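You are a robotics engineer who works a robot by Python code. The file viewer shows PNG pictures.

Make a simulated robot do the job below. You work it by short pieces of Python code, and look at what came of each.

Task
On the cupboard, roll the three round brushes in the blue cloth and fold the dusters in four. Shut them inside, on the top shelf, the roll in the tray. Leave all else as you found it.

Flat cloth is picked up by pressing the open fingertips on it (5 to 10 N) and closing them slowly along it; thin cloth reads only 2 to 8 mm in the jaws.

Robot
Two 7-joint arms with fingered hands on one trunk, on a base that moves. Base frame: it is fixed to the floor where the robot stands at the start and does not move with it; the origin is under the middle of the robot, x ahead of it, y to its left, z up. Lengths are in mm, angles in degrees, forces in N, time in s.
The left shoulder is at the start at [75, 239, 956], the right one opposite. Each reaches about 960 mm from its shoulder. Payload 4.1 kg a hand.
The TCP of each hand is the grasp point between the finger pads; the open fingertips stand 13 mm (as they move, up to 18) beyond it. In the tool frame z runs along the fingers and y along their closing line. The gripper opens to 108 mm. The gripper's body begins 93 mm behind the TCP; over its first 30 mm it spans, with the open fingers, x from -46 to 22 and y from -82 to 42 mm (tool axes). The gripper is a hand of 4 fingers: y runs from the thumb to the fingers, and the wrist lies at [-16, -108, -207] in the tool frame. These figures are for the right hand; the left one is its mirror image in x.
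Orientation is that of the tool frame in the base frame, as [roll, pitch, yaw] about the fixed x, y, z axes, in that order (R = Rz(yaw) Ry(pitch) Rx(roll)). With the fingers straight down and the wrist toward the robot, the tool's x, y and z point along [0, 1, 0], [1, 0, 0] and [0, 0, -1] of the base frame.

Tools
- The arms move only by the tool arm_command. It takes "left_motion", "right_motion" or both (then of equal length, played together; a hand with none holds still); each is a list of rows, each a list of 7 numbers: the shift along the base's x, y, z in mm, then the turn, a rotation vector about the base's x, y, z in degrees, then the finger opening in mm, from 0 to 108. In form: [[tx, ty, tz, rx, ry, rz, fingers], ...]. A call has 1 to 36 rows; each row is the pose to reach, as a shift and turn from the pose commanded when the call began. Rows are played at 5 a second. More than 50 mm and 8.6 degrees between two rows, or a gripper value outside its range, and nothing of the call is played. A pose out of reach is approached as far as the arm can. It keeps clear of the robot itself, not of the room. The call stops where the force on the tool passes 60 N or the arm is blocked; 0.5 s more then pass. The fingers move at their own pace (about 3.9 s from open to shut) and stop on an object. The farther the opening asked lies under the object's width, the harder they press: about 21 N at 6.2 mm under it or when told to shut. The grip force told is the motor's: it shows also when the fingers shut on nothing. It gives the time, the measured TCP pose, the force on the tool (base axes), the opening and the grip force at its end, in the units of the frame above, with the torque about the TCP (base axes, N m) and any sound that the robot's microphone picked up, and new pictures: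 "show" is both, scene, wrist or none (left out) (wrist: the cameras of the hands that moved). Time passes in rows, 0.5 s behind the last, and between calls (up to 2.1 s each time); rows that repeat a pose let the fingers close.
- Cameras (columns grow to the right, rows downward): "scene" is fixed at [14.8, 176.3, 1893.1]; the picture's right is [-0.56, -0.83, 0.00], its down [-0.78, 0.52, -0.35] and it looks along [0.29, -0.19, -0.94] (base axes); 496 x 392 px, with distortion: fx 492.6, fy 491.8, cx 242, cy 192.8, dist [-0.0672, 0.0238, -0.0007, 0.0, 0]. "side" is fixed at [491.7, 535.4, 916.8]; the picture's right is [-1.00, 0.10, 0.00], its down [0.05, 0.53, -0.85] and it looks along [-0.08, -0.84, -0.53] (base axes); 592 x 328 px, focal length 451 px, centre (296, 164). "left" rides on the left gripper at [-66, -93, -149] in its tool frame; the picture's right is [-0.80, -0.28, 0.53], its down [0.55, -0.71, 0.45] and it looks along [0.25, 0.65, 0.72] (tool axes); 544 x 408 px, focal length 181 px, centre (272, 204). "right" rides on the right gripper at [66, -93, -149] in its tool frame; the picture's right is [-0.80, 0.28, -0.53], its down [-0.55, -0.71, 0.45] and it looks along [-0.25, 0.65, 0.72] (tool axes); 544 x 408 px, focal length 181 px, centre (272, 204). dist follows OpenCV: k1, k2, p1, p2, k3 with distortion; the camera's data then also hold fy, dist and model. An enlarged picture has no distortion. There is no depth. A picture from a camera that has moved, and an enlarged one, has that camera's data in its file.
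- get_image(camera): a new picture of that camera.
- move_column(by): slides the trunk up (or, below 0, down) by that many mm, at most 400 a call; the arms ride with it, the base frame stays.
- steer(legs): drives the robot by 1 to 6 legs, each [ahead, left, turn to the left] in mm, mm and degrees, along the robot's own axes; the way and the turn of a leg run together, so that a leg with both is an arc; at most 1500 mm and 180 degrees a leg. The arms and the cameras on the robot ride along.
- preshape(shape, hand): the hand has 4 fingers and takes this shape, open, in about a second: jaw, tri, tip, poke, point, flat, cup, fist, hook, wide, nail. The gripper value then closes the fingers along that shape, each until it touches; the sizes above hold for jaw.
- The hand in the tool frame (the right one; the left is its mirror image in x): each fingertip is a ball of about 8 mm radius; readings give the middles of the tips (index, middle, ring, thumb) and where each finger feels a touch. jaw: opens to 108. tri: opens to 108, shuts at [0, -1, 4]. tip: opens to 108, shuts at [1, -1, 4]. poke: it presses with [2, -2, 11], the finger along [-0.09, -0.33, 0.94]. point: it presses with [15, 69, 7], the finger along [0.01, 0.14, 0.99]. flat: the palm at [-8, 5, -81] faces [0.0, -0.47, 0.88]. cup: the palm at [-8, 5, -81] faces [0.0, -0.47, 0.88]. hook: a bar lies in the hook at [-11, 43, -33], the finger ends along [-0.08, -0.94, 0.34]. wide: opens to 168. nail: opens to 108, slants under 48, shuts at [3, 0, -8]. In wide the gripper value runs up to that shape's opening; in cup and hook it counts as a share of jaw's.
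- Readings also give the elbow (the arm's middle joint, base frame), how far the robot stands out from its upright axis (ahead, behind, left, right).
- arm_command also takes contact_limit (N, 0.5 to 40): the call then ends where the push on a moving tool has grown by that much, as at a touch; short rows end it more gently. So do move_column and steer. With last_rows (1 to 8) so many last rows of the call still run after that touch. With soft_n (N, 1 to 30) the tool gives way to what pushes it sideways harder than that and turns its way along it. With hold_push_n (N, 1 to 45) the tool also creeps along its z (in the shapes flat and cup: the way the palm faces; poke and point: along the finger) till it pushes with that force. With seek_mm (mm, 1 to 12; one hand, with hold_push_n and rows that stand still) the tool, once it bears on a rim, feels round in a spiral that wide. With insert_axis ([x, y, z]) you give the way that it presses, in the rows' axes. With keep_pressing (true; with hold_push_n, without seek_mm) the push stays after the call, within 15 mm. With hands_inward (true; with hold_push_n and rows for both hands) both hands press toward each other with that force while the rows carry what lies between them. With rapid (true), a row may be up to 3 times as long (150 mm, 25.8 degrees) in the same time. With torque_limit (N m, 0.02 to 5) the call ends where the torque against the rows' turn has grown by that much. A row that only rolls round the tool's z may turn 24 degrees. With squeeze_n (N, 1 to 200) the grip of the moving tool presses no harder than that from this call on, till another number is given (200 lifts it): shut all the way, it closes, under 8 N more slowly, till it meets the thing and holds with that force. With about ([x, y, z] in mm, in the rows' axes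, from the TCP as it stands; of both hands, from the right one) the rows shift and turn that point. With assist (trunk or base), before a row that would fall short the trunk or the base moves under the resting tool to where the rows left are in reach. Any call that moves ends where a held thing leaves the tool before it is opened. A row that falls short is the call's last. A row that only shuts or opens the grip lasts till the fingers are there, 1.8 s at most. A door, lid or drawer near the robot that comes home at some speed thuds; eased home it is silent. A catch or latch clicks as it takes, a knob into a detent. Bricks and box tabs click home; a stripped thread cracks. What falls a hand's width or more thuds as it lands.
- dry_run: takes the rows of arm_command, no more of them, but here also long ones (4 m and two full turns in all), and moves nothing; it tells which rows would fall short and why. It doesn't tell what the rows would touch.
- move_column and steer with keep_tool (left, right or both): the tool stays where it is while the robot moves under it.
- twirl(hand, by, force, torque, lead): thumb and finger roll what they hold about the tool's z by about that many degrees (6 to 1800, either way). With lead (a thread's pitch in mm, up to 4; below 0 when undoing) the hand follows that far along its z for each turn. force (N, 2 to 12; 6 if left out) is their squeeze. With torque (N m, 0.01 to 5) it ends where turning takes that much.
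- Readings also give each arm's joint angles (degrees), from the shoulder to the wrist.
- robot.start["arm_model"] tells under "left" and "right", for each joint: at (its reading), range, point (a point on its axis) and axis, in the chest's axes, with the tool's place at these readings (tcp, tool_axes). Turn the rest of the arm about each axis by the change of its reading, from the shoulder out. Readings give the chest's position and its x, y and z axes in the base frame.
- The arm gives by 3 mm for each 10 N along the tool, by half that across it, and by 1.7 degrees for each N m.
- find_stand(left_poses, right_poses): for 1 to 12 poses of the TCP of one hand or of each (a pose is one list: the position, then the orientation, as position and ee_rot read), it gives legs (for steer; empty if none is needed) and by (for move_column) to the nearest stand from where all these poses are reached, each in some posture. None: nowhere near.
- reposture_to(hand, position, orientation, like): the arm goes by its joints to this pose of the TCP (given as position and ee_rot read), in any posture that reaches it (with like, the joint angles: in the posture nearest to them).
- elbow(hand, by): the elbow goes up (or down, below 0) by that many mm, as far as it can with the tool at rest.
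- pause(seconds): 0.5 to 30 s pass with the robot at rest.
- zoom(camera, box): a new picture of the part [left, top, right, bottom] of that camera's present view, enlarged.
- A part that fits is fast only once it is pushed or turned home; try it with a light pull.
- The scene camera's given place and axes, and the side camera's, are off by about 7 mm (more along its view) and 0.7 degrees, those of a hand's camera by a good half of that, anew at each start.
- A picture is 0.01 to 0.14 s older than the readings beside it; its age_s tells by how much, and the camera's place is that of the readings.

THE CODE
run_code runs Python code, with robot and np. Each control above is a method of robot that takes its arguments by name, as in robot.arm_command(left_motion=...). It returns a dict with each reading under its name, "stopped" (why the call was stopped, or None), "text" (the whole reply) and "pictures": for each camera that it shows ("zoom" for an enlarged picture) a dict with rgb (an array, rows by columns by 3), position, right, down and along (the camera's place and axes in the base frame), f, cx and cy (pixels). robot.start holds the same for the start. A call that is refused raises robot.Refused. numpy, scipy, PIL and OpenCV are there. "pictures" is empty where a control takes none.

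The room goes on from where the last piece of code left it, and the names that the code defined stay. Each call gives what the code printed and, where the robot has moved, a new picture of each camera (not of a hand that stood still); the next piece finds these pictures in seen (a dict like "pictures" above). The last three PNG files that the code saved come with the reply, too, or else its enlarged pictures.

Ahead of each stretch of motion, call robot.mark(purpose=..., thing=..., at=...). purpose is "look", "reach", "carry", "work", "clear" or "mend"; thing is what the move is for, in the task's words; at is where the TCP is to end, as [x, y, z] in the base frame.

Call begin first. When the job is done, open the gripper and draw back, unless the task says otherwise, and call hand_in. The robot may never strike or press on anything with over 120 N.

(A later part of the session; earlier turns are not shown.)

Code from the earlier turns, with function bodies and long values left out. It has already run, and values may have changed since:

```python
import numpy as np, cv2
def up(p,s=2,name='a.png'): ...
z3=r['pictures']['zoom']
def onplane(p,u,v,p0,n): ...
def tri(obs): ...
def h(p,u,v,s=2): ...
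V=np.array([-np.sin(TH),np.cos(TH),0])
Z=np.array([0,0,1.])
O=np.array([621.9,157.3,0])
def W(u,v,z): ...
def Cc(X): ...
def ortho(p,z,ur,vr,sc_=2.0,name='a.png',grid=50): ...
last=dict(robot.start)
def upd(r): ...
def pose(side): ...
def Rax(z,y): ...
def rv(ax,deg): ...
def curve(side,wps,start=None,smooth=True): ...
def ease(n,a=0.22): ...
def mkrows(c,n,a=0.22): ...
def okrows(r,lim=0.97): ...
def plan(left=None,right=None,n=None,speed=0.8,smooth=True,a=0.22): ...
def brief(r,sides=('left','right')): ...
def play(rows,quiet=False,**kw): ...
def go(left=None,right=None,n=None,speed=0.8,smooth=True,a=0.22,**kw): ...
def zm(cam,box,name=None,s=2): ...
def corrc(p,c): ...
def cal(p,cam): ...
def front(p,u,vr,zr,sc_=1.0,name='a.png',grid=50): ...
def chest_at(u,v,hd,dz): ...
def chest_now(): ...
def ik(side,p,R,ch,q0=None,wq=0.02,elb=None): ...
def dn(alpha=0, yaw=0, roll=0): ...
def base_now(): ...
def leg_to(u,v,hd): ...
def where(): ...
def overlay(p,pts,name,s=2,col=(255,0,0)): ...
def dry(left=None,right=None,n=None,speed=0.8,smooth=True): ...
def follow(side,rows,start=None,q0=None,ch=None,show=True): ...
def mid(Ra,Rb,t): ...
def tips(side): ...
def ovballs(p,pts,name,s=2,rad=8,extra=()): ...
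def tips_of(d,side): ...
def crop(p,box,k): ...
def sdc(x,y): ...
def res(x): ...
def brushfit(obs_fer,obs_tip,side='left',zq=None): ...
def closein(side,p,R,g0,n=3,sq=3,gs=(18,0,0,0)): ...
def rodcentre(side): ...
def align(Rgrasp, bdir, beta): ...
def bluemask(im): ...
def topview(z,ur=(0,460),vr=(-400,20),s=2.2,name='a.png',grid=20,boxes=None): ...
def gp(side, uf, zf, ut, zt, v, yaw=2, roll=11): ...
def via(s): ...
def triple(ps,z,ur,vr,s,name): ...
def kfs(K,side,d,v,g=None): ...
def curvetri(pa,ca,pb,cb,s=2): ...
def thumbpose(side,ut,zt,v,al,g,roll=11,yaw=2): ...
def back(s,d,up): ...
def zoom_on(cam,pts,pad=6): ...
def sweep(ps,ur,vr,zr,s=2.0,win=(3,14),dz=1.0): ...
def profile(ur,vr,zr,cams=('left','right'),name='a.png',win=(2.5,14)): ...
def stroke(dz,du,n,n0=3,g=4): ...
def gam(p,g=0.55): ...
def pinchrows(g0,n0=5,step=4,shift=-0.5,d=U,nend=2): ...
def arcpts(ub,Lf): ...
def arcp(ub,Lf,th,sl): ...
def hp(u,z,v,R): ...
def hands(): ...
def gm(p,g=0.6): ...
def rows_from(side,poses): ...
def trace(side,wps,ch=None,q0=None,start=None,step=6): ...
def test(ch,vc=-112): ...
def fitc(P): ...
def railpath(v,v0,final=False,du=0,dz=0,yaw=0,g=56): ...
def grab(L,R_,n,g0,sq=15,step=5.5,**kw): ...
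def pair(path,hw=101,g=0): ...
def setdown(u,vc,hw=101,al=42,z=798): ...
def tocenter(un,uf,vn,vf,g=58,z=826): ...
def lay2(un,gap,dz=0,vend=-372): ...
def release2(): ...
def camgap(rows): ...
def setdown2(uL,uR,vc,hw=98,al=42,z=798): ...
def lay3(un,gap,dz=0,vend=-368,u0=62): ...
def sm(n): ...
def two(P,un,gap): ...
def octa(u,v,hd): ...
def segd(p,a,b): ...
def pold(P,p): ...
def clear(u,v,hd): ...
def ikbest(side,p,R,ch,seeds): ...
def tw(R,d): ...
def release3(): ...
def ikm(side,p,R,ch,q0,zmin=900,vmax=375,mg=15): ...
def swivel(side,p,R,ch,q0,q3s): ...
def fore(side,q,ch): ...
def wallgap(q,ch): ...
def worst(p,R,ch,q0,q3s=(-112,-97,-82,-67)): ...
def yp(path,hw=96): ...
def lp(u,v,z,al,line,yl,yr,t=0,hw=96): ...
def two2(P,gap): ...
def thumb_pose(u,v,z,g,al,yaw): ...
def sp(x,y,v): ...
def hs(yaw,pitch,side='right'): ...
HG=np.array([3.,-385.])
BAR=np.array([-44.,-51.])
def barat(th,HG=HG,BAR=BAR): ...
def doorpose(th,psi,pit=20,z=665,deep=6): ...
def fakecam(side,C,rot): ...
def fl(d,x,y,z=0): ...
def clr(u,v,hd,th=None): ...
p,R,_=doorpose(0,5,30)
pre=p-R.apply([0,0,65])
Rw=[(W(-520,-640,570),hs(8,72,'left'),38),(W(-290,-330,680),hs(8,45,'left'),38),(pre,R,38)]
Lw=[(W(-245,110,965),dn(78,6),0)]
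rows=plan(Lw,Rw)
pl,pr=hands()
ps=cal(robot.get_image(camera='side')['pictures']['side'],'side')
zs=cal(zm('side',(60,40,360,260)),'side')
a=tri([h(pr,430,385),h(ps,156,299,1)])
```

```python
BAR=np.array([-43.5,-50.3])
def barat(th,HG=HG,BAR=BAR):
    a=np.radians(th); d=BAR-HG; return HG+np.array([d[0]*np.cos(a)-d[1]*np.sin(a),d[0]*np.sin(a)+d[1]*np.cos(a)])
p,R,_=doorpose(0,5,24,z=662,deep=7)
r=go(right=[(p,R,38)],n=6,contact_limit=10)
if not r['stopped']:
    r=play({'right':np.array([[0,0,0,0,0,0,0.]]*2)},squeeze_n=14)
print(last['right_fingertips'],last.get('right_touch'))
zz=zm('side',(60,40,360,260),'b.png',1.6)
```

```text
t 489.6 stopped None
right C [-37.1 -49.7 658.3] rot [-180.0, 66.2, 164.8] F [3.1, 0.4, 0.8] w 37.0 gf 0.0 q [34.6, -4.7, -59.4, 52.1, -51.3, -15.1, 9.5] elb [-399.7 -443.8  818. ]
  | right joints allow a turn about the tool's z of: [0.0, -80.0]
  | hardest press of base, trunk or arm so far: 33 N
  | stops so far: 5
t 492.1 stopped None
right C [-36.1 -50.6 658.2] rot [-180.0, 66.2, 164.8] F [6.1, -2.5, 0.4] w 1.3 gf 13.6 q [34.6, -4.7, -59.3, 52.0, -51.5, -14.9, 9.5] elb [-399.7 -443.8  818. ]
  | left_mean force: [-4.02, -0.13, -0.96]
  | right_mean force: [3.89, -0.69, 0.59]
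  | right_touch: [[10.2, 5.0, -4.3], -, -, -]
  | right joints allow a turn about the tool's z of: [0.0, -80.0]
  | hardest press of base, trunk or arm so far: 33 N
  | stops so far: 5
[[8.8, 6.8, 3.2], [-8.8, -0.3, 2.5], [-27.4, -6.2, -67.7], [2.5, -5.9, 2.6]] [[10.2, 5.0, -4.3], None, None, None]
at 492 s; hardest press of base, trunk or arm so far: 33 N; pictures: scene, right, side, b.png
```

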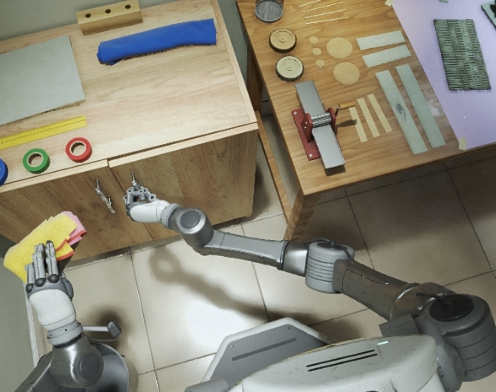

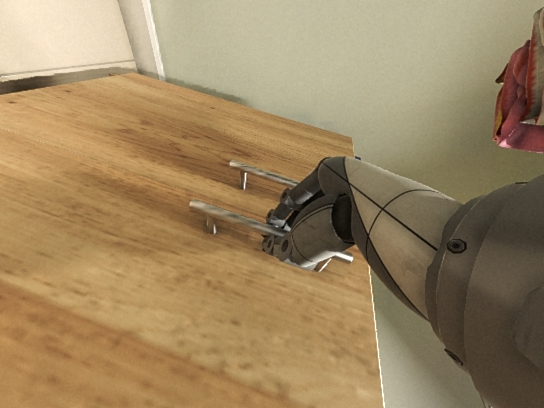

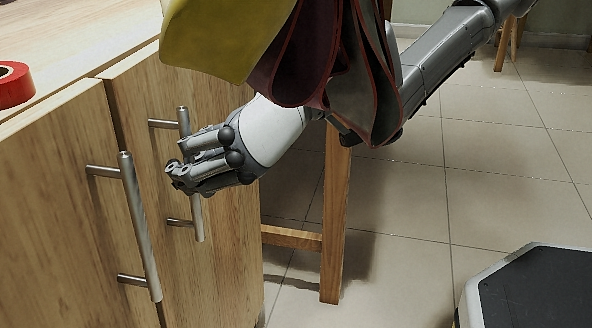

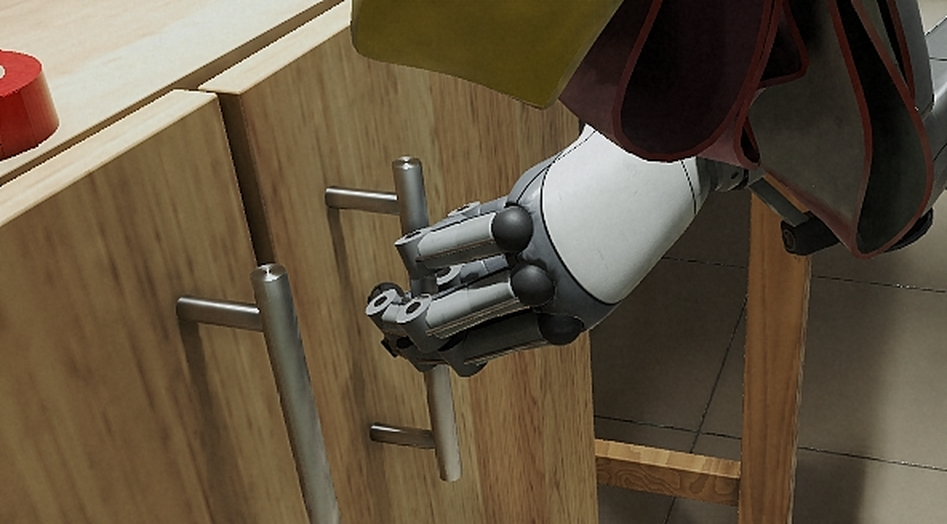

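```python
def psi_of(th): return float(np.interp(th,[0,20,40,60,80,98],[5,10,18,27,37,48]))
def dpose(th,HG_=None,deep=13,z=663.5,pit=24):
    b=barat(th,HG if HG_ is None else HG_,BAR); R=hs(psi_of(th),pit,'left'); return W(b[0],b[1],z)+R.apply([0,0,deep]),R
def doorrows(t0,t1,n,g=0,**kw):
    p0,R0=pose('right'); pa,Ra=dpose(t0,**kw); off=p0-pa; rows=[]
    s=(1-np.cos(np.linspace(0,np.pi,n+1)))[1:]/2; s=0.5*s+0.5*np.linspace(0,1,n+1)[1:]
    for k in s:
        p,R=dpose(t0+(t1-t0)*k,**kw); rows.append(np.r_[p+off*(1-k)-p0,np.degrees((R*R0.inv()).as_rotvec()),g])
    return np.array(rows),Cc(O+off)
rw,off=doorrows(1,30,9); print(off)
robot.mark(purpose='work',thing='open the right cupboard door',at=dpose(98)[0].round().tolist())
r=play({'right':rw},contact_limit=15)
print(last['right_fingertips'],last.get('right_touch'))
topview(777,(-420,60),(-560,120),1.5,'b.png')
```

```text
[ 1.4 -0.5 -0. ]
t 499.5 stopped None
right C [-194.8 -115.4  659.4] rot [-179.7, 66.3, 174.6] F [0.4, 1.3, -1.2] w 0.0 gf 9.8 q [25.2, 15.6, -77.2, 89.0, -42.5, -26.9, 1.9] elb [-438.4 -586.6  788. ]
  | right_touch: [-, -, [-31.6, 3.9, -38.2], -]
  | right joints allow a turn about the tool's z of: [20.0, -110.0]
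  | hardest press of base, trunk or arm so far: 33 N
  | stops so far: 5
[[9.4, 5.7, 3.6], [-9.3, -0.7, 3.4], [-27.0, -5.6, -71.2], [1.8, -3.5, 1.3]] [None, None, [-31.6, 3.9, -38.2], None]
at 499 s; hardest press of base, trunk or arm so far: 33 N; pictures: scene, right, side, b.png
```

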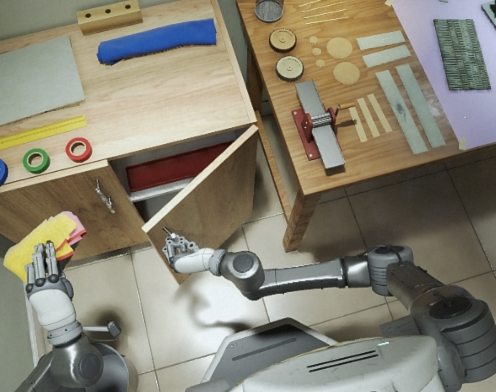

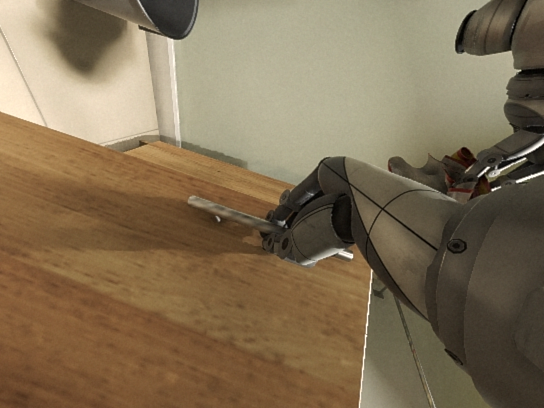

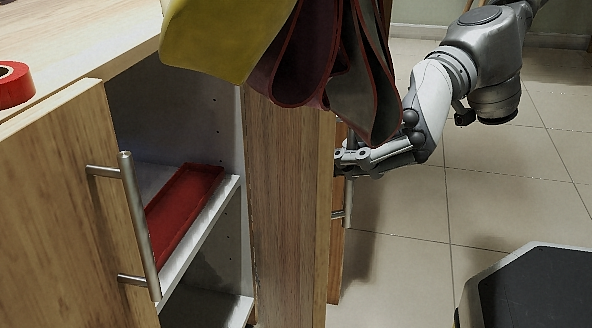

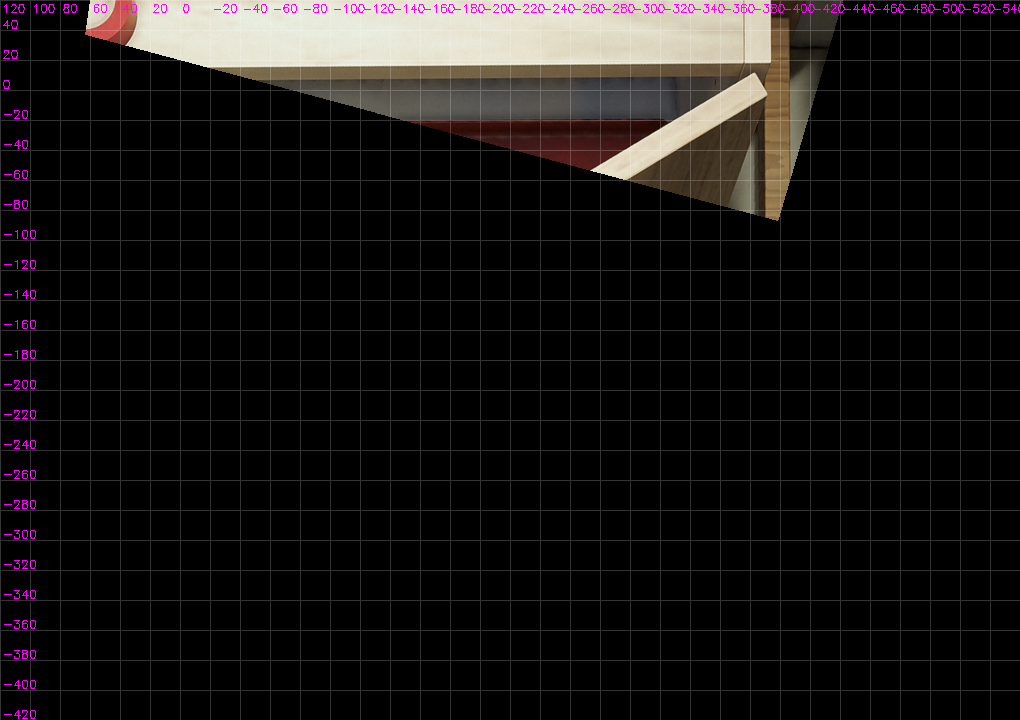

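```python
HG=np.array([4.,-386.5])
def psi_of(th): return float(np.interp(th,[0,20,30,60,80,100],[5,10,14,31,45,58]))
rw,off=doorrows(30,100,16); print(off, okrows(rw))
o=follow('right',rw)
print(robot.dry_run(right_motion=rw.round(2).tolist())['text'][:300])
```

```text
[-1.   0.8  1.2] True
   [ 25.  18. -78.  91. -42. -27.   2.] 0.0 0.0 [-440. -598.  790.] [-353. -278.  758.]
   [ 21.  27. -80. 100. -45. -21.   1.] 0.0 0.0 [-461. -662.  800.] [-382. -340.  758.]
   [ 14.  40. -75. 107. -50.  -6.  -0.] 0.0 0.0 [-511. -744.  825.] [-402. -436.  758.]
   [  5.  51. -64. 108. -45.  19.  -9.] 0.0 0.0 [-561. -809.  869.] [-388. -546.  758.]
   [  4.  60. -58. 103. -38.  39. -17.] 0.0 0.0 [-565. -844.  912.] [-352. -638.  757.]
   [  7.  63. -57.  95. -35.  53. -21.] 0.0 0.0 [-551. -856.  934.] [-317. -694.  757.]
   [  7.  63. -57.  95. -35.  53. -21.] 0.0 0.0 [-551. -856.  934.] [-317. -694.  757.]
every row is in reach
right fingertips at the last pose, as now bent (base frame): [[161.0, -184.0, 648.0], [170.0, -185.0, 665.0], [125.0, -226.0, 712.0], [168.0, -191.0, 655.0]]
at 499 s; hardest press of base, trunk or arm so far: 33 N; pictures: scene, side
```

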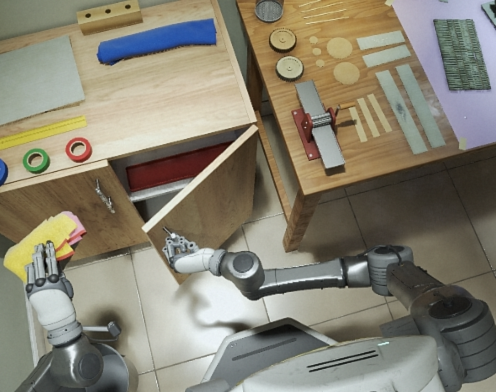

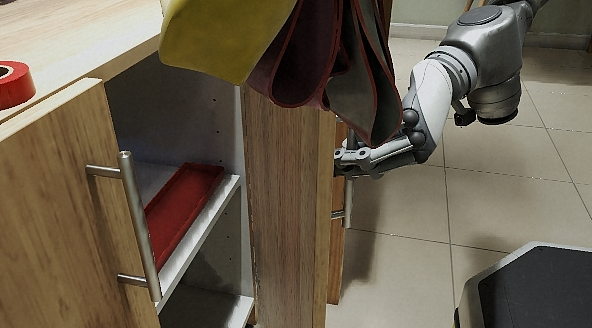

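```python
r=play({'right':rw},contact_limit=14)
print(last['right_fingertips'],last.get('right_touch'))
sc=cal(robot.get_image(camera='scene')['pictures']['scene'],'scene')
z1=cal(zm('scene',(70,100,330,306),'a.png',2),'scene'); z2=cal(zm('side',(90,110,330,328),'b.png',1.6),'side')
```

```text
t 510.4 stopped stopped in row 10 (right hand): the force on the tool changed by as much as was asked; the commanded pose now lies on the row's line, as far along as the tool got
right C [-326.8 -323.3  660. ] rot [-179.0, 66.7, -159.0] F [-4.6, 2.0, 0.8] w 0.0 gf 13.3 q [5.7, 49.1, -65.4, 109.4, -47.0, 13.4, -7.9] elb [-560.1 -799.7  857. ]
  | right_touch: [[11.2, 8.4, -11.7], [-8.2, 7.8, -17.2], [-33.3, 6.1, -38.1], [2.6, 0.3, -4.4]]
  | right joints allow a turn about the tool's z of: [130.0, -150.0]
  | hardest press of base, trunk or arm so far: 33 N
  | stops so far: 5
  | stopped in row 10 (right hand): the force on the tool changed by as much as was asked; the commanded pose now lies on the row's line, as far along as the tool got
[[9.2, 6.3, 4.4], [-12.2, -5.9, 1.4], [-27.0, -5.6, -71.2], [1.8, -1.6, 2.7]] [[11.2, 8.4, -11.7], [-8.2, 7.8, -17.2], [-33.3, 6.1, -38.1], [2.6, 0.3, -4.4]]
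at 511 s; hardest press of base, trunk or arm so far: 33 N; pictures: scene, right, side, a.png, b.png
```

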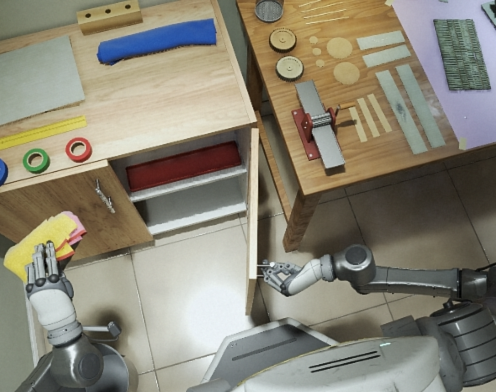

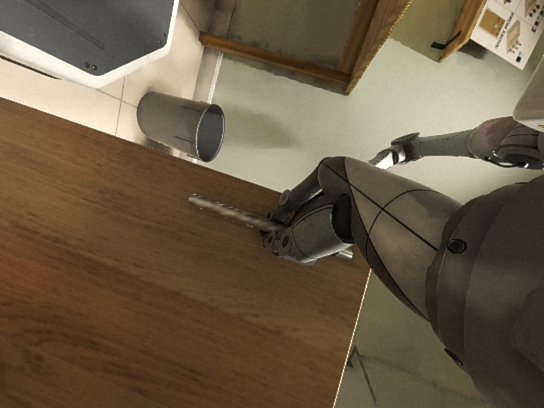

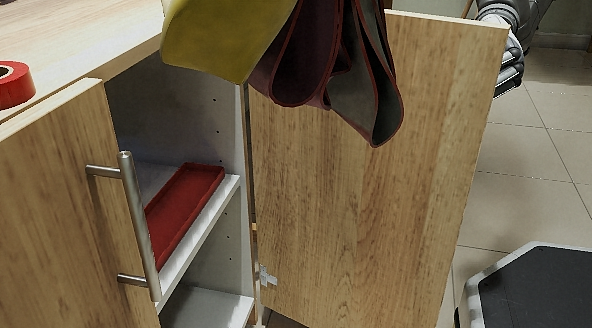

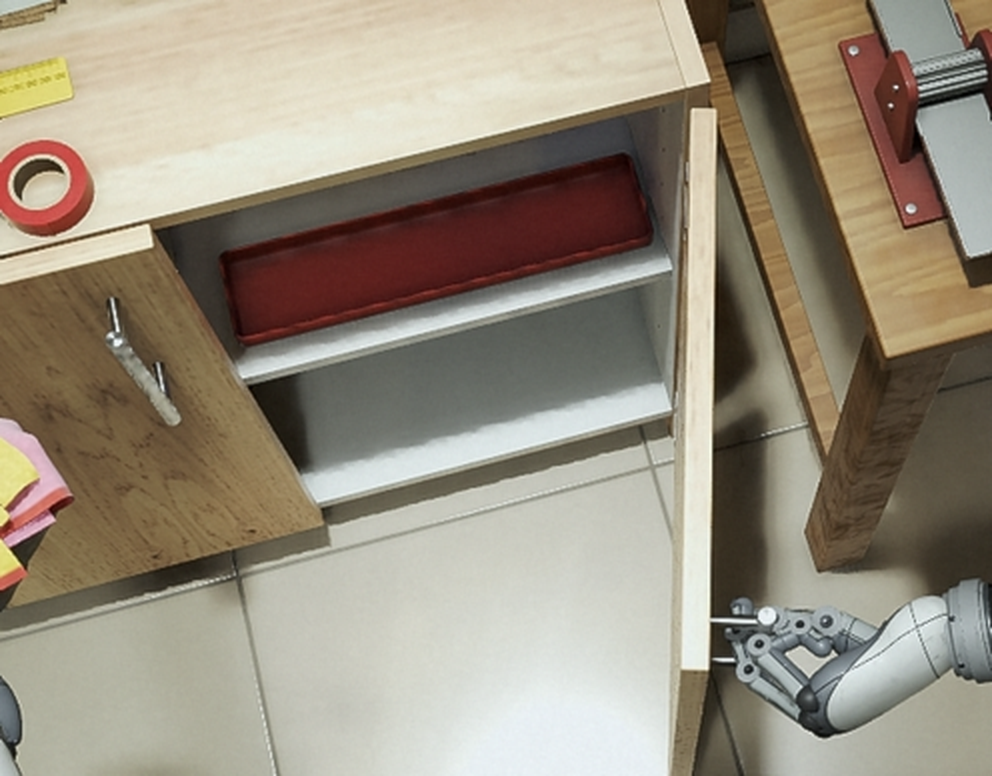

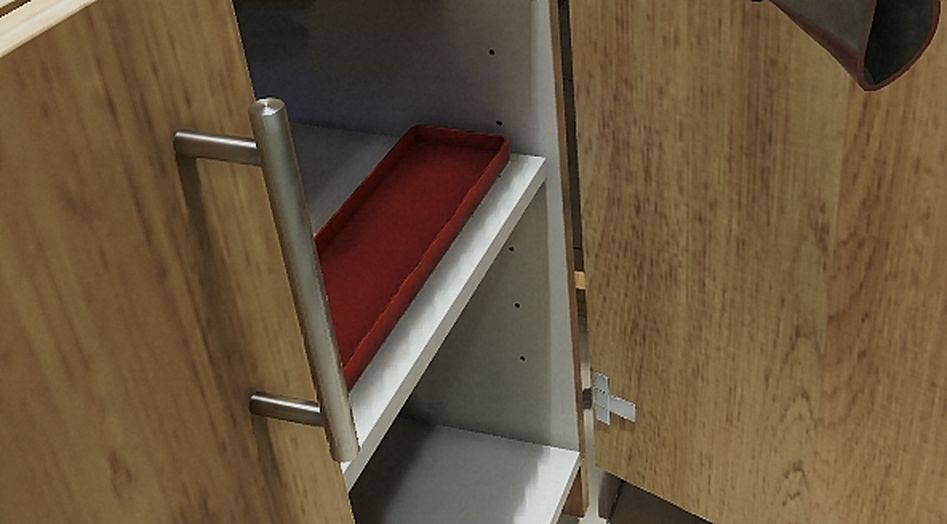

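```python
pr=cal(robot.get_image(camera='right')['pictures']['right'],'right'); ps=cal(robot.get_image(camera='side')['pictures']['side'],'side')
def T(obs): X,e=tri(obs); return Cc(X).round(1),e
print('bar top',Cc(onplane(*h(z1,767,616),W(0,0,734),Z)), 'bar bottom',Cc(onplane(*h(pr,189,200,1),W(0,0,564.5),Z)))
for nm,(x,y) in dict(hi=(692,108),ho=(716,108),ti=(681,669),to=(709,671)).items(): print(nm,Cc(onplane(*h(z1,x,y),W(0,0,777),Z)))
print('shelf corner',T([h(z1,670,267),h(z2,545,157,1.6)]))
print('bottom corner',T([h(z1,671,411),h(z2,579,451,1.6)]))
print('tray rear right',T([h(z1,628,154),h(z2,417,125,1.6)]))
print('tray front right',T([h(z1,651,238),h(z2,506,138,1.6)]))
print(Cc(pose('right')[0]),barat(72,HG,BAR))
```

```text
bar top [-342.  -330.5  734. ] bar bottom [-338.9 -332.1  564.5]
hi [   2.1 -375.5  777. ]
ho [  -2.2 -391.4  777. ]
ti [-368.4 -265.1  777. ]
to [-374.1 -281.3  777. ]
shelf corner (array([  30.3, -373.2,  439.4]), [2.3, 2.3])
bottom corner (array([  17.5, -375. ,   97.9]), [1.2, 1.2])
tray rear right (array([ 135.4, -363.9,  459.3]), [2.1, 2.1])
tray front right (array([  55. , -361.8,  459.5]), [0.3, 0.3])
[-326.8 -323.3  660. ] [-330.4 -327.8]
at 511 s; hardest press of base, trunk or arm so far: 33 N; pictures: none, as the robot has not moved
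```

```python
HG=np.array([-3.5,-389.])
print(barat(73.4,HG,BAR))
rw,off=doorrows(73.4,100,8); print(off, okrows(rw))
# take the offset out early
p0,R0=pose('right'); rw2=[]
for i,k in enumerate([0.06,0.16,0.3,0.47,0.64,0.8,0.92,1.0]):
    p,R=dpose(73.4+26.6*k); rw2.append(np.r_[p+(p0-dpose(73.4)[0])*max(0,1-(i+1)/2)-p0,np.degrees((R*R0.inv()).as_rotvec()),0])
rw2=np.array(rw2); print(okrows(rw2))
r=play({'right':rw2},contact_limit=14)
print(last['right_fingertips'],last.get('right_touch'))
z1=cal(zm('scene',(70,100,370,338),'a.png',2),'scene')
```

```text
[-339.5 -330.6]
[ 3.7 -0.5  1.8] True
True
t 517.3 stopped None
right C [-322.2 -478.1  658.8] rot [179.8, 65.8, -142.2] F [4.2, 1.1, 2.1] w 0.0 gf 14.3 q [6.1, 63.4, -57.2, 97.3, -36.3, 51.1, -20.5] elb [-557.7 -859.4  934. ]
  | right_touch: [[10.3, 8.0, -11.9], [-7.1, 5.3, -16.1], [-32.3, 3.3, -37.4], -]
  | right joints allow a turn about the tool's z of: [190.0, -120.0]
  | hardest press of base, trunk or arm so far: 33 N
  | stops so far: 5
[[8.3, 5.3, 4.0], [-9.9, -6.9, 0.6], [-27.0, -5.6, -71.2], [1.9, -3.1, 2.1]] [[10.3, 8.0, -11.9], [-7.1, 5.3, -16.1], [-32.3, 3.3, -37.4], None]
at 517 s; hardest press of base, trunk or arm so far: 33 N; pictures: scene, right, side, a.png
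```

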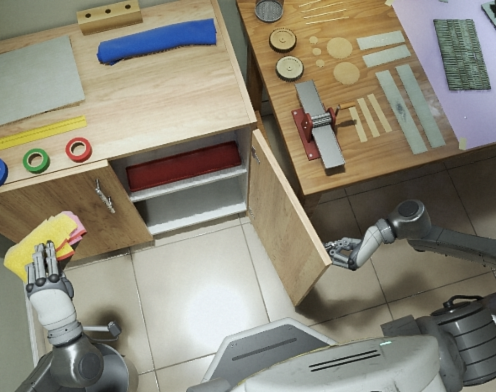

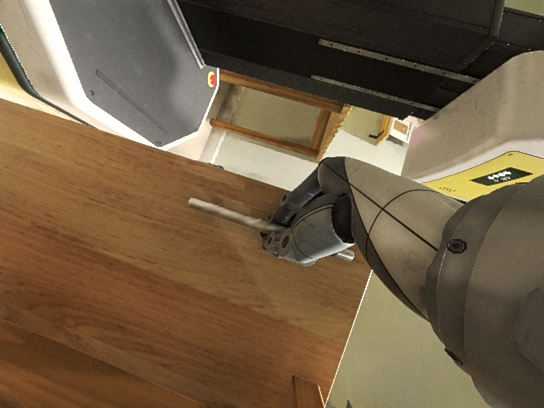

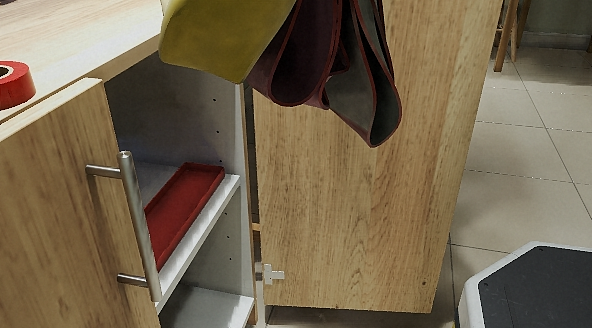

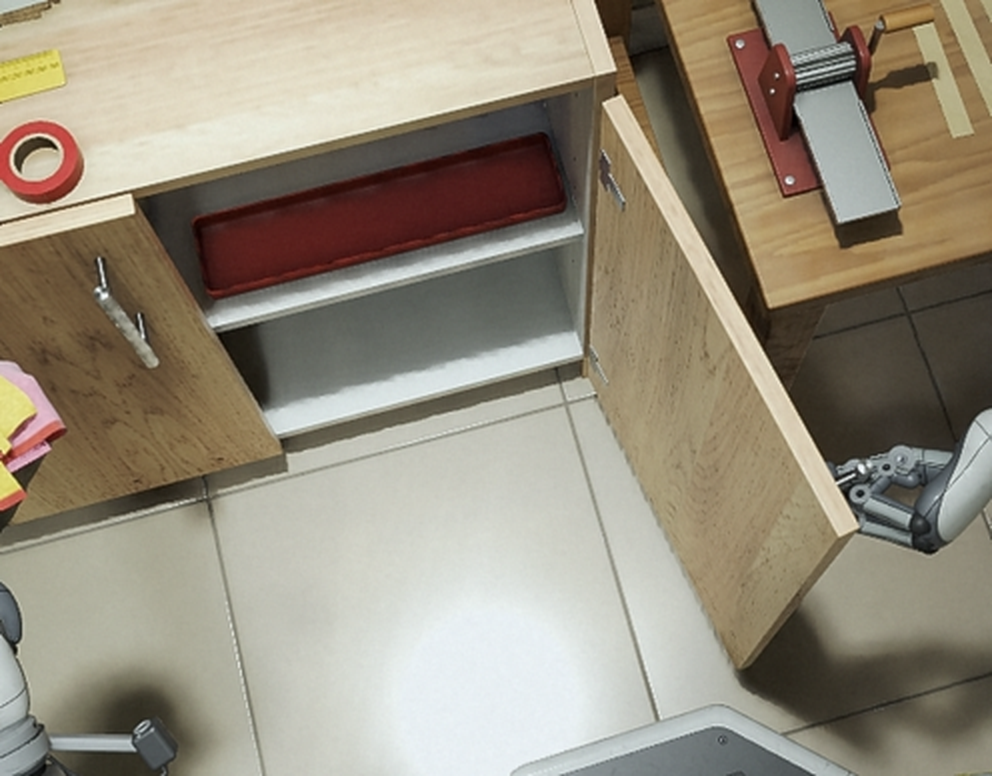

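```python
z1=cal(zm('scene',(110,120,260,238)),'scene')
ortho(gam(z1,0.6),459,(-20,260),(-400,40),2.2,'a.png',20)
z2=cal(zm('side',(90,50,270,250)),'side'); up(gam(z2,0.5),2,'b.png')
z3=cal(zm('scene',(80,0,240,126)),'scene'); ortho(z3,797,(200,470),(-400,20),2.2,'c.png',20)
```

```text
Traceback (most recent call last):
  File "code261", line 3, in <module>
    ortho(gam(z1,0.6),459,(-20,260),(-400,40),2.2,'a.png',20)
    ~~~~~^^^^^^^^^^^^^^^^^^^^^^^^^^^^^^^^^^^^^^^^^^^^^^^^^^^^
  File "code7", line 14, in ortho
    a,b=projN(p,X); im=cv2.remap(p['rgb'],a.astype(np.float32),b.astype(np.float32),cv2.INTER_CUBIC)
        ~~~~~^^^^^
  File "code7", line 6, in projN
    X=X-p['position']; z=X@p['along']; z=np.where(z<1,np.nan,z); x=X@p['right']/z; y=X@p['down']/z
        ~^^^^^^^^^^^^
IndexError: only integers, slices (`:`), ellipsis (`...`), numpy.newaxis (`None`) and integer or boolean arrays are valid indices
at 517 s; hardest press of base, trunk or arm so far: 33 N; pictures: 860_zoom.png
```

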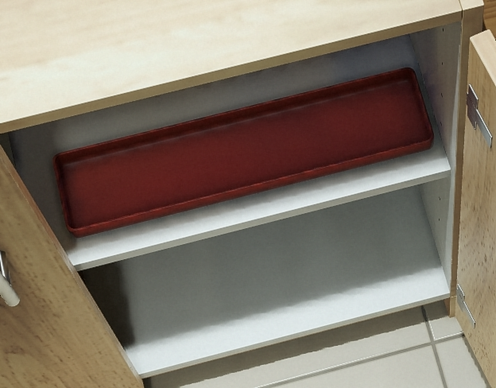

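```python
def gp(p,g):
    q=dict(p); q['rgb']=(255*(p['rgb']/255.)**g).astype(np.uint8); return q
ortho(gp(z1,0.6),459,(-20,260),(-400,40),2.2,'a.png',20)
z2=cal(zm('side',(90,50,270,250)),'side'); up(gp(z2,0.5),2,'b.png')
z3=cal(zm('scene',(80,0,240,126)),'scene'); ortho(z3,797,(200,470),(-400,20),2.2,'c.png',20)
```

```text
at 517 s; hardest press of base, trunk or arm so far: 33 N; pictures: a.png, b.png, c.png
```

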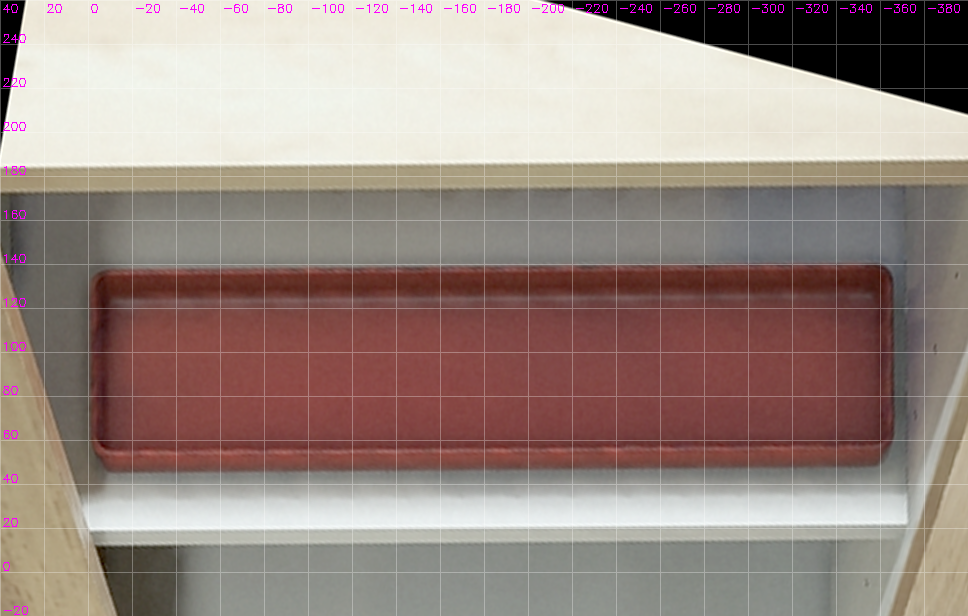

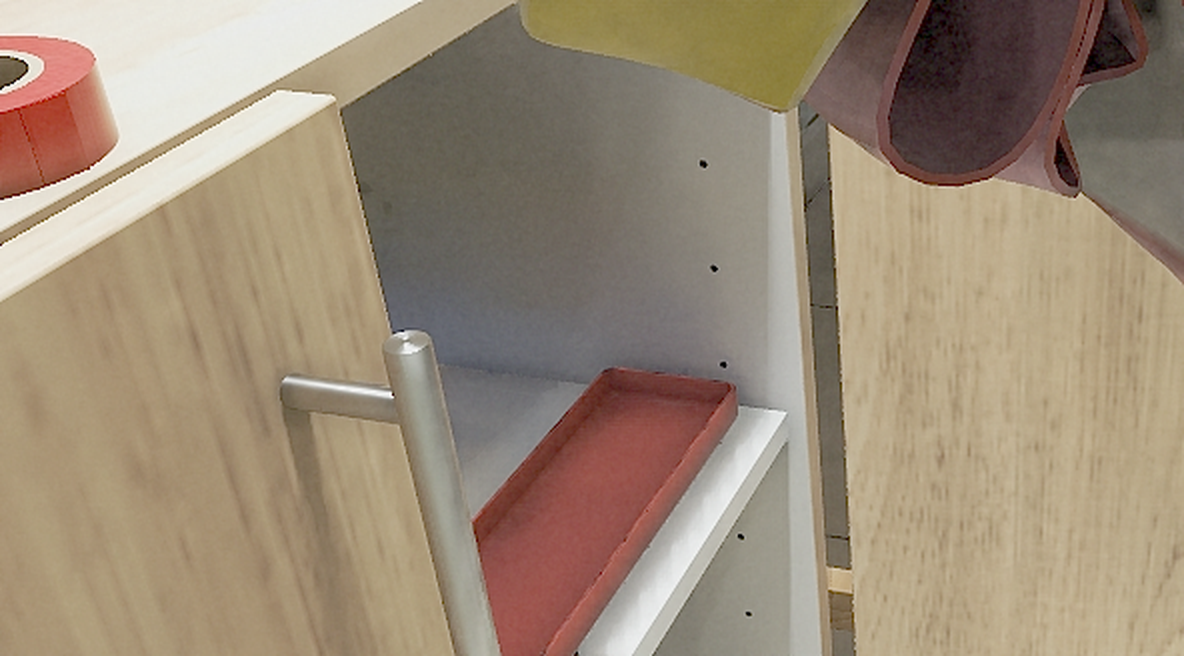

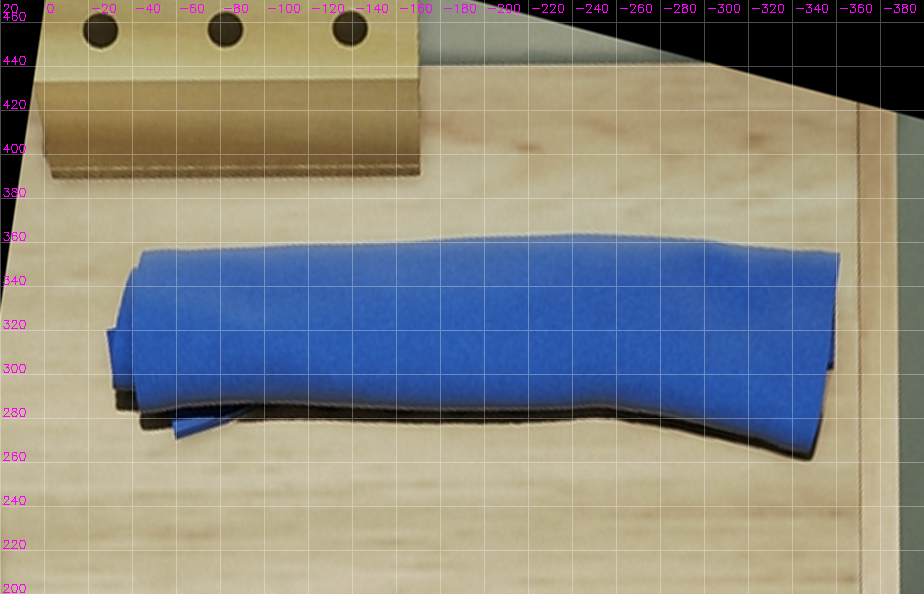

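```python
def orbit(c,ang,s0=(-695.7,-296.1,2.0)):
    a=np.radians(ang); Rm=np.array([[np.cos(a),-np.sin(a)],[np.sin(a),np.cos(a)]]); p=Rm@(np.array(s0[:2])-c)+c; return (round(p[0],1),round(p[1],1),s0[2]+ang)
def clr(u,v,hd):
    P=octa(u,v,hd); return dict(leg=round(pold(P,(-882,-36))),bin=round(pold(P,(-455,266))-120),door=round(min(pold(P,(-386,-438)),pold(P,(-383,-456)),pold(P,(-340,-430)))))
CEN=np.array([-388.,-465.])
for a in range(0,-31,-5): s=orbit(CEN,a); print(s,clr(*s))
Lw=[(W(-230,-60,770),dn(62,10),0)]
rows=plan(Lw); o=follow('left',rows['left']); q1=o[-1][0]
st=orbit(CEN,-27); ch=chest_at(*st,72)
p1=W(*orbit(CEN,-27,(-230,-60,0))[:2],670); print(Cc(p1))
q2=trace('left',[(W(130,-170,620),dn(62,-8),0),(W(285,-170,595),dn(58,0),0),(W(255,-170,520),dn(48,0),0),(W(215,-170,465),dn(40,0),0),(W(150,-170,520),dn(40,0),0),(W(-120,-170,640),dn(30,0),0),(W(-100,-170,860),dn(20,0),0),(W(318,-195,870),dn(8,0),0),(W(318,-195,797),dn(8,0),0),(W(318,-195,880),dn(15,0),0),(W(-90,-190,880),dn(25,0),0),(W(-90,-185,560),dn(28,0),0),(W(97,-184,460),dn(25,0),0)],ch,q1,(p1,dn(62,-17)))
print('right with the door held'); p,R=pose('right'); q=np.array(last['right_joint angles'])
for a,dz in [(0,120),(0,72),(-9,72),(-18,72),(-27,72)]:
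    q,ep,er,el,wr=ik('right',p,R,chest_at(*orbit(CEN,a),dz),q0=q,wq=0.05); print(q.round(),ep,er,el.round())
```

```text
(np.float64(-695.7), np.float64(-296.1), 2.0) {'leg': 50, 'bin': 210, 'door': 53}
(np.float64(-679.8), np.float64(-269.9), -3.0) {'leg': 44, 'bin': 180, 'door': 52}
(np.float64(-661.7), np.float64(-245.2), -8.0) {'leg': 32, 'bin': 156, 'door': 50}
(np.float64(-641.5), np.float64(-222.2), -13.0) {'leg': 16, 'bin': 138, 'door': 49}
(np.float64(-619.4), np.float64(-201.0), -18.0) {'leg': 29, 'bin': 115, 'door': 48}
(np.float64(-595.5), np.float64(-181.9), -23.0) {'leg': 49, 'bin': 87, 'door': 46}
(np.float64(-570.0), np.float64(-164.9), -28.0) {'leg': 64, 'bin': 54, 'door': 46}
   [-11.  79. -40. 126. -84. -74. 135.] 0.0 0.0 [-664.  319. 1034.] [-470.   90.  891.]
   [ -5.  61. -49. 123. -85. -70. 120.] 0.0 0.0 [-654.  270.  920.] [-469.    8.  835.]
   [ -3.  45. -56. 114. -85. -70. 111.] 0.0 0.0 [-642.  201.  838.] [-464.  -73.  780.]
   [ -2.  43. -56. 112. -85. -70. 110.] 0.0 0.0 [-640.  190.  829.] [-463.  -85.  772.]
[ -63.4 -175.9  670. ]
   l [ 130. -170.  620.] [ 13.  39. -50.  83. -77. -63. 123.] err 0 el [-234.  163.  727.] wr [ -99. -122.  622.]
   l [ 285. -170.  595.] [ 30.  31. -48.  51. -71. -55. 132.] err 0 el [-160.   64.  746.] wr [  52. -154.  613.]
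   l [ 255. -170.  520.] [ 27.  28. -48.  49. -67. -50. 130.] err 0 el [-180.   56.  729.] wr [  29. -154.  578.]
   l [ 215. -170.  465.] [ 23.  26. -48.  50. -62. -48. 126.] err 0 el [-203.   58.  712.] wr [  -1. -154.  554.]
   l [ 150. -170.  520.] [ 14.  30. -45.  75. -55. -57. 109.] err 0 el [-244.  112.  701.] wr [ -66. -154.  609.]
   l [-120. -170.  640.] [ -7.  26. -54. 127. -57. -88.  77.] err 0 el [-389.  158.  674.] wr [-317. -154.  765.]
   l [-100. -170.  860.] [  20.  -22.  -21.  143.  -60. -108.    3.] err 13.0 el [-370. -190.  704.] wr [-265. -173. 1019.]
   l [ 318. -195.  870.] [ 60.   8.  19.  69. -19. -85.  16.] err 0 el [ -93. -142.  870.] wr [ 182. -179. 1060.]
   l [ 318. -195.  797.] [ 54.   7.  19.  68. -19. -78.  18.] err 0 el [-113. -135.  832.] wr [ 182. -179.  987.]
   l [ 318. -195.  880.] [ 57.   7.  18.  74. -21. -81.  16.] err 0 el [-105. -141.  848.] wr [ 160. -179. 1052.]
   l [ -90. -190.  880.] [  20.  -22.  -24.  143.  -61. -104.    4.] err 3.8 el [-371. -191.  704.] wr [-274. -180. 1022.]
   l [ -90. -185.  560.] [-22.  -1. -28. 110. -65. -50.  65.] err 0 el [-541.   39.  662.] wr [-283. -169.  692.]
   l [  97. -184.  460.] [  3.   5. -15.  76. -55. -40.  75.] err 0 el [-365.   12.  648.] wr [ -89. -168.  602.]
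right with the door held
[  6.  68. -56. 105. -36.  49. -16.] 0.0 0.0 [-557. -876.  915.]
[  7.  73. -53. 112. -35.  47. -12.] 0.0 0.0 [-557. -889.  898.]
[ 14.  71. -57. 108. -38.  56. -10.] 0.0 0.0 [-587. -853.  890.]
[ 20.  68. -60. 103. -40.  64. -10.] 0.0 0.0 [-611. -815.  882.]
[ 26.  65. -63. 100. -43.  72. -10.] 0.0 0.0 [-628. -775.  874.]
at 517 s; hardest press of base, trunk or arm so far: 33 N; pictures: none, as the robot has not moved
```

```python
def arcpts(a,b,n=8):
    a=np.array(a,float); b=np.array(b,float); th=np.radians(b[2]-a[2]); out=[]
    for t in np.linspace(0,1,n+1):
        if abs(th)<1e-6: p=a[:2]+(b[:2]-a[:2])*t
        else:
            k=np.sin(th*t/2)/np.sin(th/2); an=-th*(1-t)/2; p=a[:2]+k*np.array([[np.cos(an),-np.sin(an)],[np.sin(an),np.cos(an)]])@(b[:2]-a[:2])
        out.append((p[0],p[1],a[2]+(b[2]-a[2])*t))
    return out
s0=(-695.7,-296.1,2.0)
for path in [[(-605,-200,-20)],[(-600,-202,-20)],[(-595,-200,-20)],[(-625,-228,-2),(-600,-198,-20)],[(-612,-212,-2),(-595,-192,-20)],[(-590,-195,-18)]]:
    a=s0; c=[]
    for b in path: c+=[clr(*p) for p in arcpts(a,b)]; a=b
    print(path,{k:min(x[k] for x in c) for k in c[0]},c[-1])
```

```text
[(-605, -200, -20)] {'leg': 18, 'bin': 109, 'door': 39} {'leg': 44, 'bin': 109, 'door': 39}
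[(-600, -202, -20)] {'leg': 22, 'bin': 109, 'door': 35} {'leg': 50, 'bin': 109, 'door': 35}
[(-595, -200, -20)] {'leg': 25, 'bin': 106, 'door': 35} {'leg': 54, 'bin': 106, 'door': 35}
[(-625, -228, -2), (-600, -198, -20)] {'leg': 28, 'bin': 106, 'door': 39} {'leg': 48, 'bin': 106, 'door': 39}
[(-612, -212, -2), (-595, -192, -20)] {'leg': 29, 'bin': 98, 'door': 42} {'leg': 51, 'bin': 98, 'door': 42}
[(-590, -195, -18)] {'leg': 25, 'bin': 100, 'door': 41} {'leg': 55, 'bin': 100, 'door': 41}
at 517 s; hardest press of base, trunk or arm so far: 33 N; pictures: none, as the robot has not moved
```

```python
robot.mark(purpose='carry',thing='folded dusters to the top shelf',at=W(215,-170,465).round().tolist())
r=go(left=[(W(-230,-60,780),dn(60,10),0)],speed=0.6)
r=upd(robot.move_column(by=-110,keep_tool='right')); brief(r); where()
pl,pr=hands(); up(gp(pl,0.7),2,'a.png')
```

```text
t 520.5 stopped None
left C [-230.3  -59.7  779.9] rot [120.2, -0.2, 79.9] F [-3.9, -1.0, -1.0] w 0.0 gf 20.4 q [-2.4, 44.2, -56.1, 116.0, -81.4, -69.2, 106.7] elb [-641.6  195.   833. ]
  | right_touch: [[10.6, 7.2, -11.7], [-6.9, 6.1, -16.3], [-31.5, 4.2, -37.6], -]
  | left joints allow a turn about the tool's z of: [280.0, -120.0]
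  | hardest press of base, trunk or arm so far: 33 N
  | stops so far: 5
t 522.9 stopped None
left C [-230.7  -59.4  670.6] rot [120.2, -0.2, 79.9] F [-1.8, 0.6, -1.1] w 0.0 gf 19.7 q [-2.4, 44.3, -56.2, 116.0, -81.4, -69.2, 106.8] elb [-641.6  195.   724. ]
right C [-322.3 -478.1  658.6] rot [-180.0, 65.8, -142.0] F [3.5, 0.5, 5.1] w 0.0 gf 13.9 q [7.0, 75.0, -53.0, 113.7, -33.8, 46.8, -11.8] elb [-556.5 -892.   897. ]
  | right_touch: [[10.0, 6.7, -11.8], [-7.0, 6.2, -16.3], [-32.2, 3.5, -37.8], -]
  | hardest press of base, trunk or arm so far: 33 N
  | stops so far: 5
base C [-694.5 -295.5 1016.4] hd 2.0 [-132.8, 114.1, -17.7]
at 523 s; hardest press of base, trunk or arm so far: 33 N; pictures: scene, left, side, a.png
```

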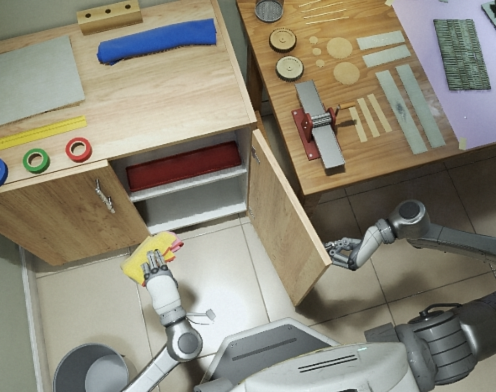

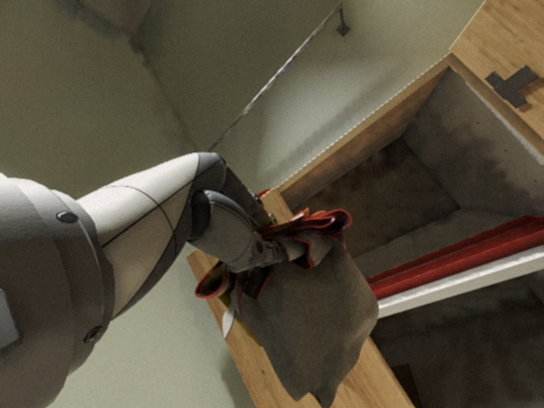

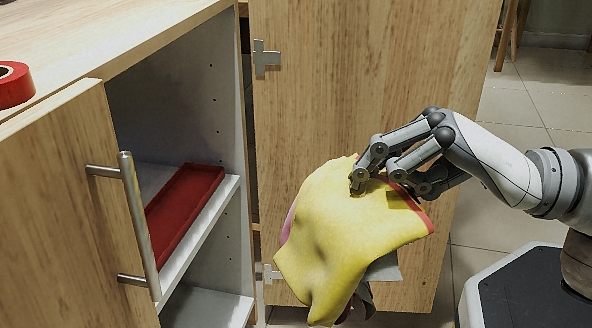

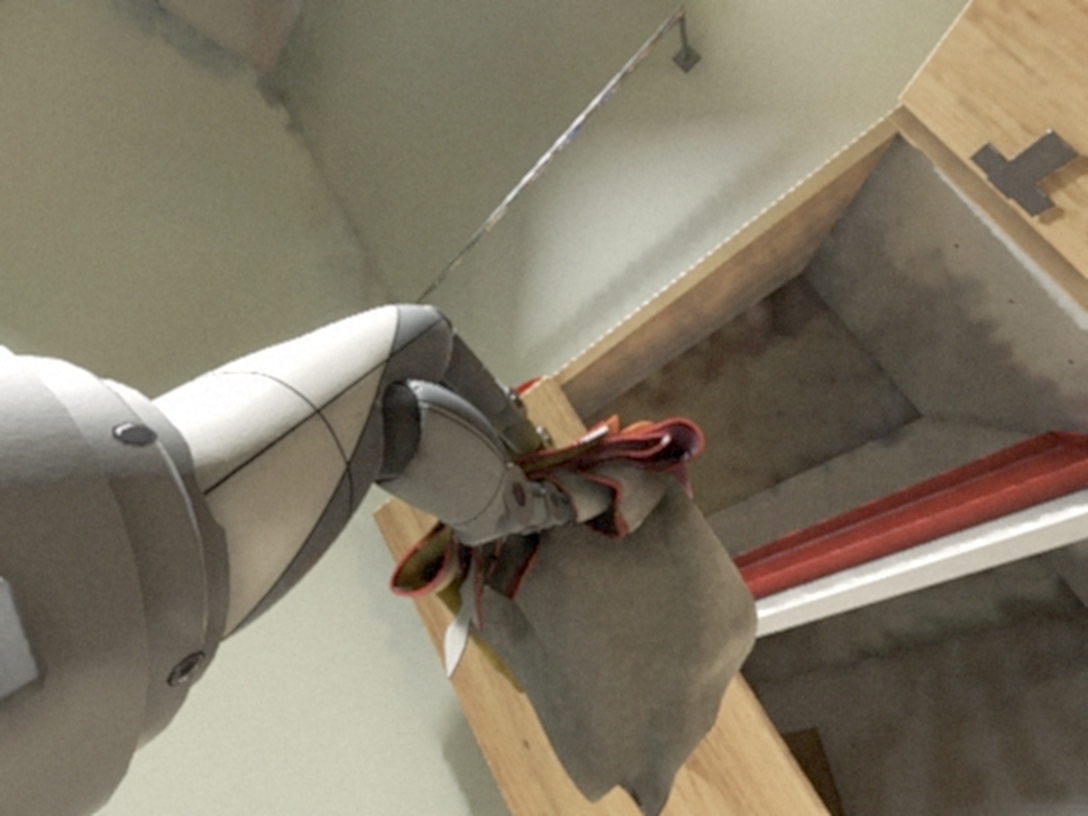

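```python
print('back right',Cc(onplane(*h(pl,920,414),W(0,0,439),Z)),Cc(onplane(*h(pl,920,414),W(0,-372,439),V)),'back left seen',Cc(onplane(*h(pl,712,513),W(0,0,439),Z)))
print('ceiling back',Cc(onplane(*h(pl,803,272),W(0,-372,439),V)),'ceiling front',Cc(onplane(*h(pl,897,133),W(0,-372,439),V)))
print('tray rear rim',Cc(onplane(*h(pl,735,557),W(0,0,459),Z)),'shelf front',Cc(onplane(*h(pl,760,600),W(0,0,439),Z)))
zs=cal(zm('side',(240,90,500,328),'b.png',2),'side'); zc=cal(zm('scene',(100,205,220,300),'c.png',2),'scene')
for v in (-30,-60,-90):
    print(v,[Cc(onplane(*h(ps,x,y,1),W(0,v,0),V)).round() for x,y in[(275,255),(310,325),(335,325),(375,315),(400,280),(433,230),(355,155),(300,195)]])
```

```text
back right [ 471.4 -377.2  439. ] [ 450.9 -372.   444.2] back left seen [454.8  21.7 439. ]
ceiling back [ 431.3 -372.   759.7] ceiling front [  13.7 -372.   761. ]
tray rear rim [137.5 -37.5 459. ] shelf front [ 56.  -52.2 439. ]
-30 [array([-147.,  -30.,  582.]), array([-188.,  -30.,  481.]), array([-217.,  -30.,  490.]), array([-260.,  -30.,  520.]), array([-279.,  -30.,  578.]), array([-301.,  -30.,  649.]), array([-223.,  -30.,  718.]), array([-174.,  -30.,  666.])]
-60 [array([-138.,  -60.,  553.]), array([-182.,  -60.,  443.]), array([-214.,  -60.,  453.]), array([-260.,  -60.,  485.]), array([-282.,  -60.,  549.]), array([-305.,  -60.,  625.]), array([-221.,  -60.,  700.]), array([-167.,  -60.,  644.])]
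-90 [array([-128.,  -90.,  523.]), array([-176.,  -90.,  405.]), array([-210.,  -90.,  415.]), array([-261.,  -90.,  450.]), array([-284.,  -90.,  519.]), array([-309.,  -90.,  601.]), array([-218.,  -90.,  683.]), array([-160.,  -90.,  622.])]
at 523 s; hardest press of base, trunk or arm so far: 33 N; pictures: b.png, c.png
```

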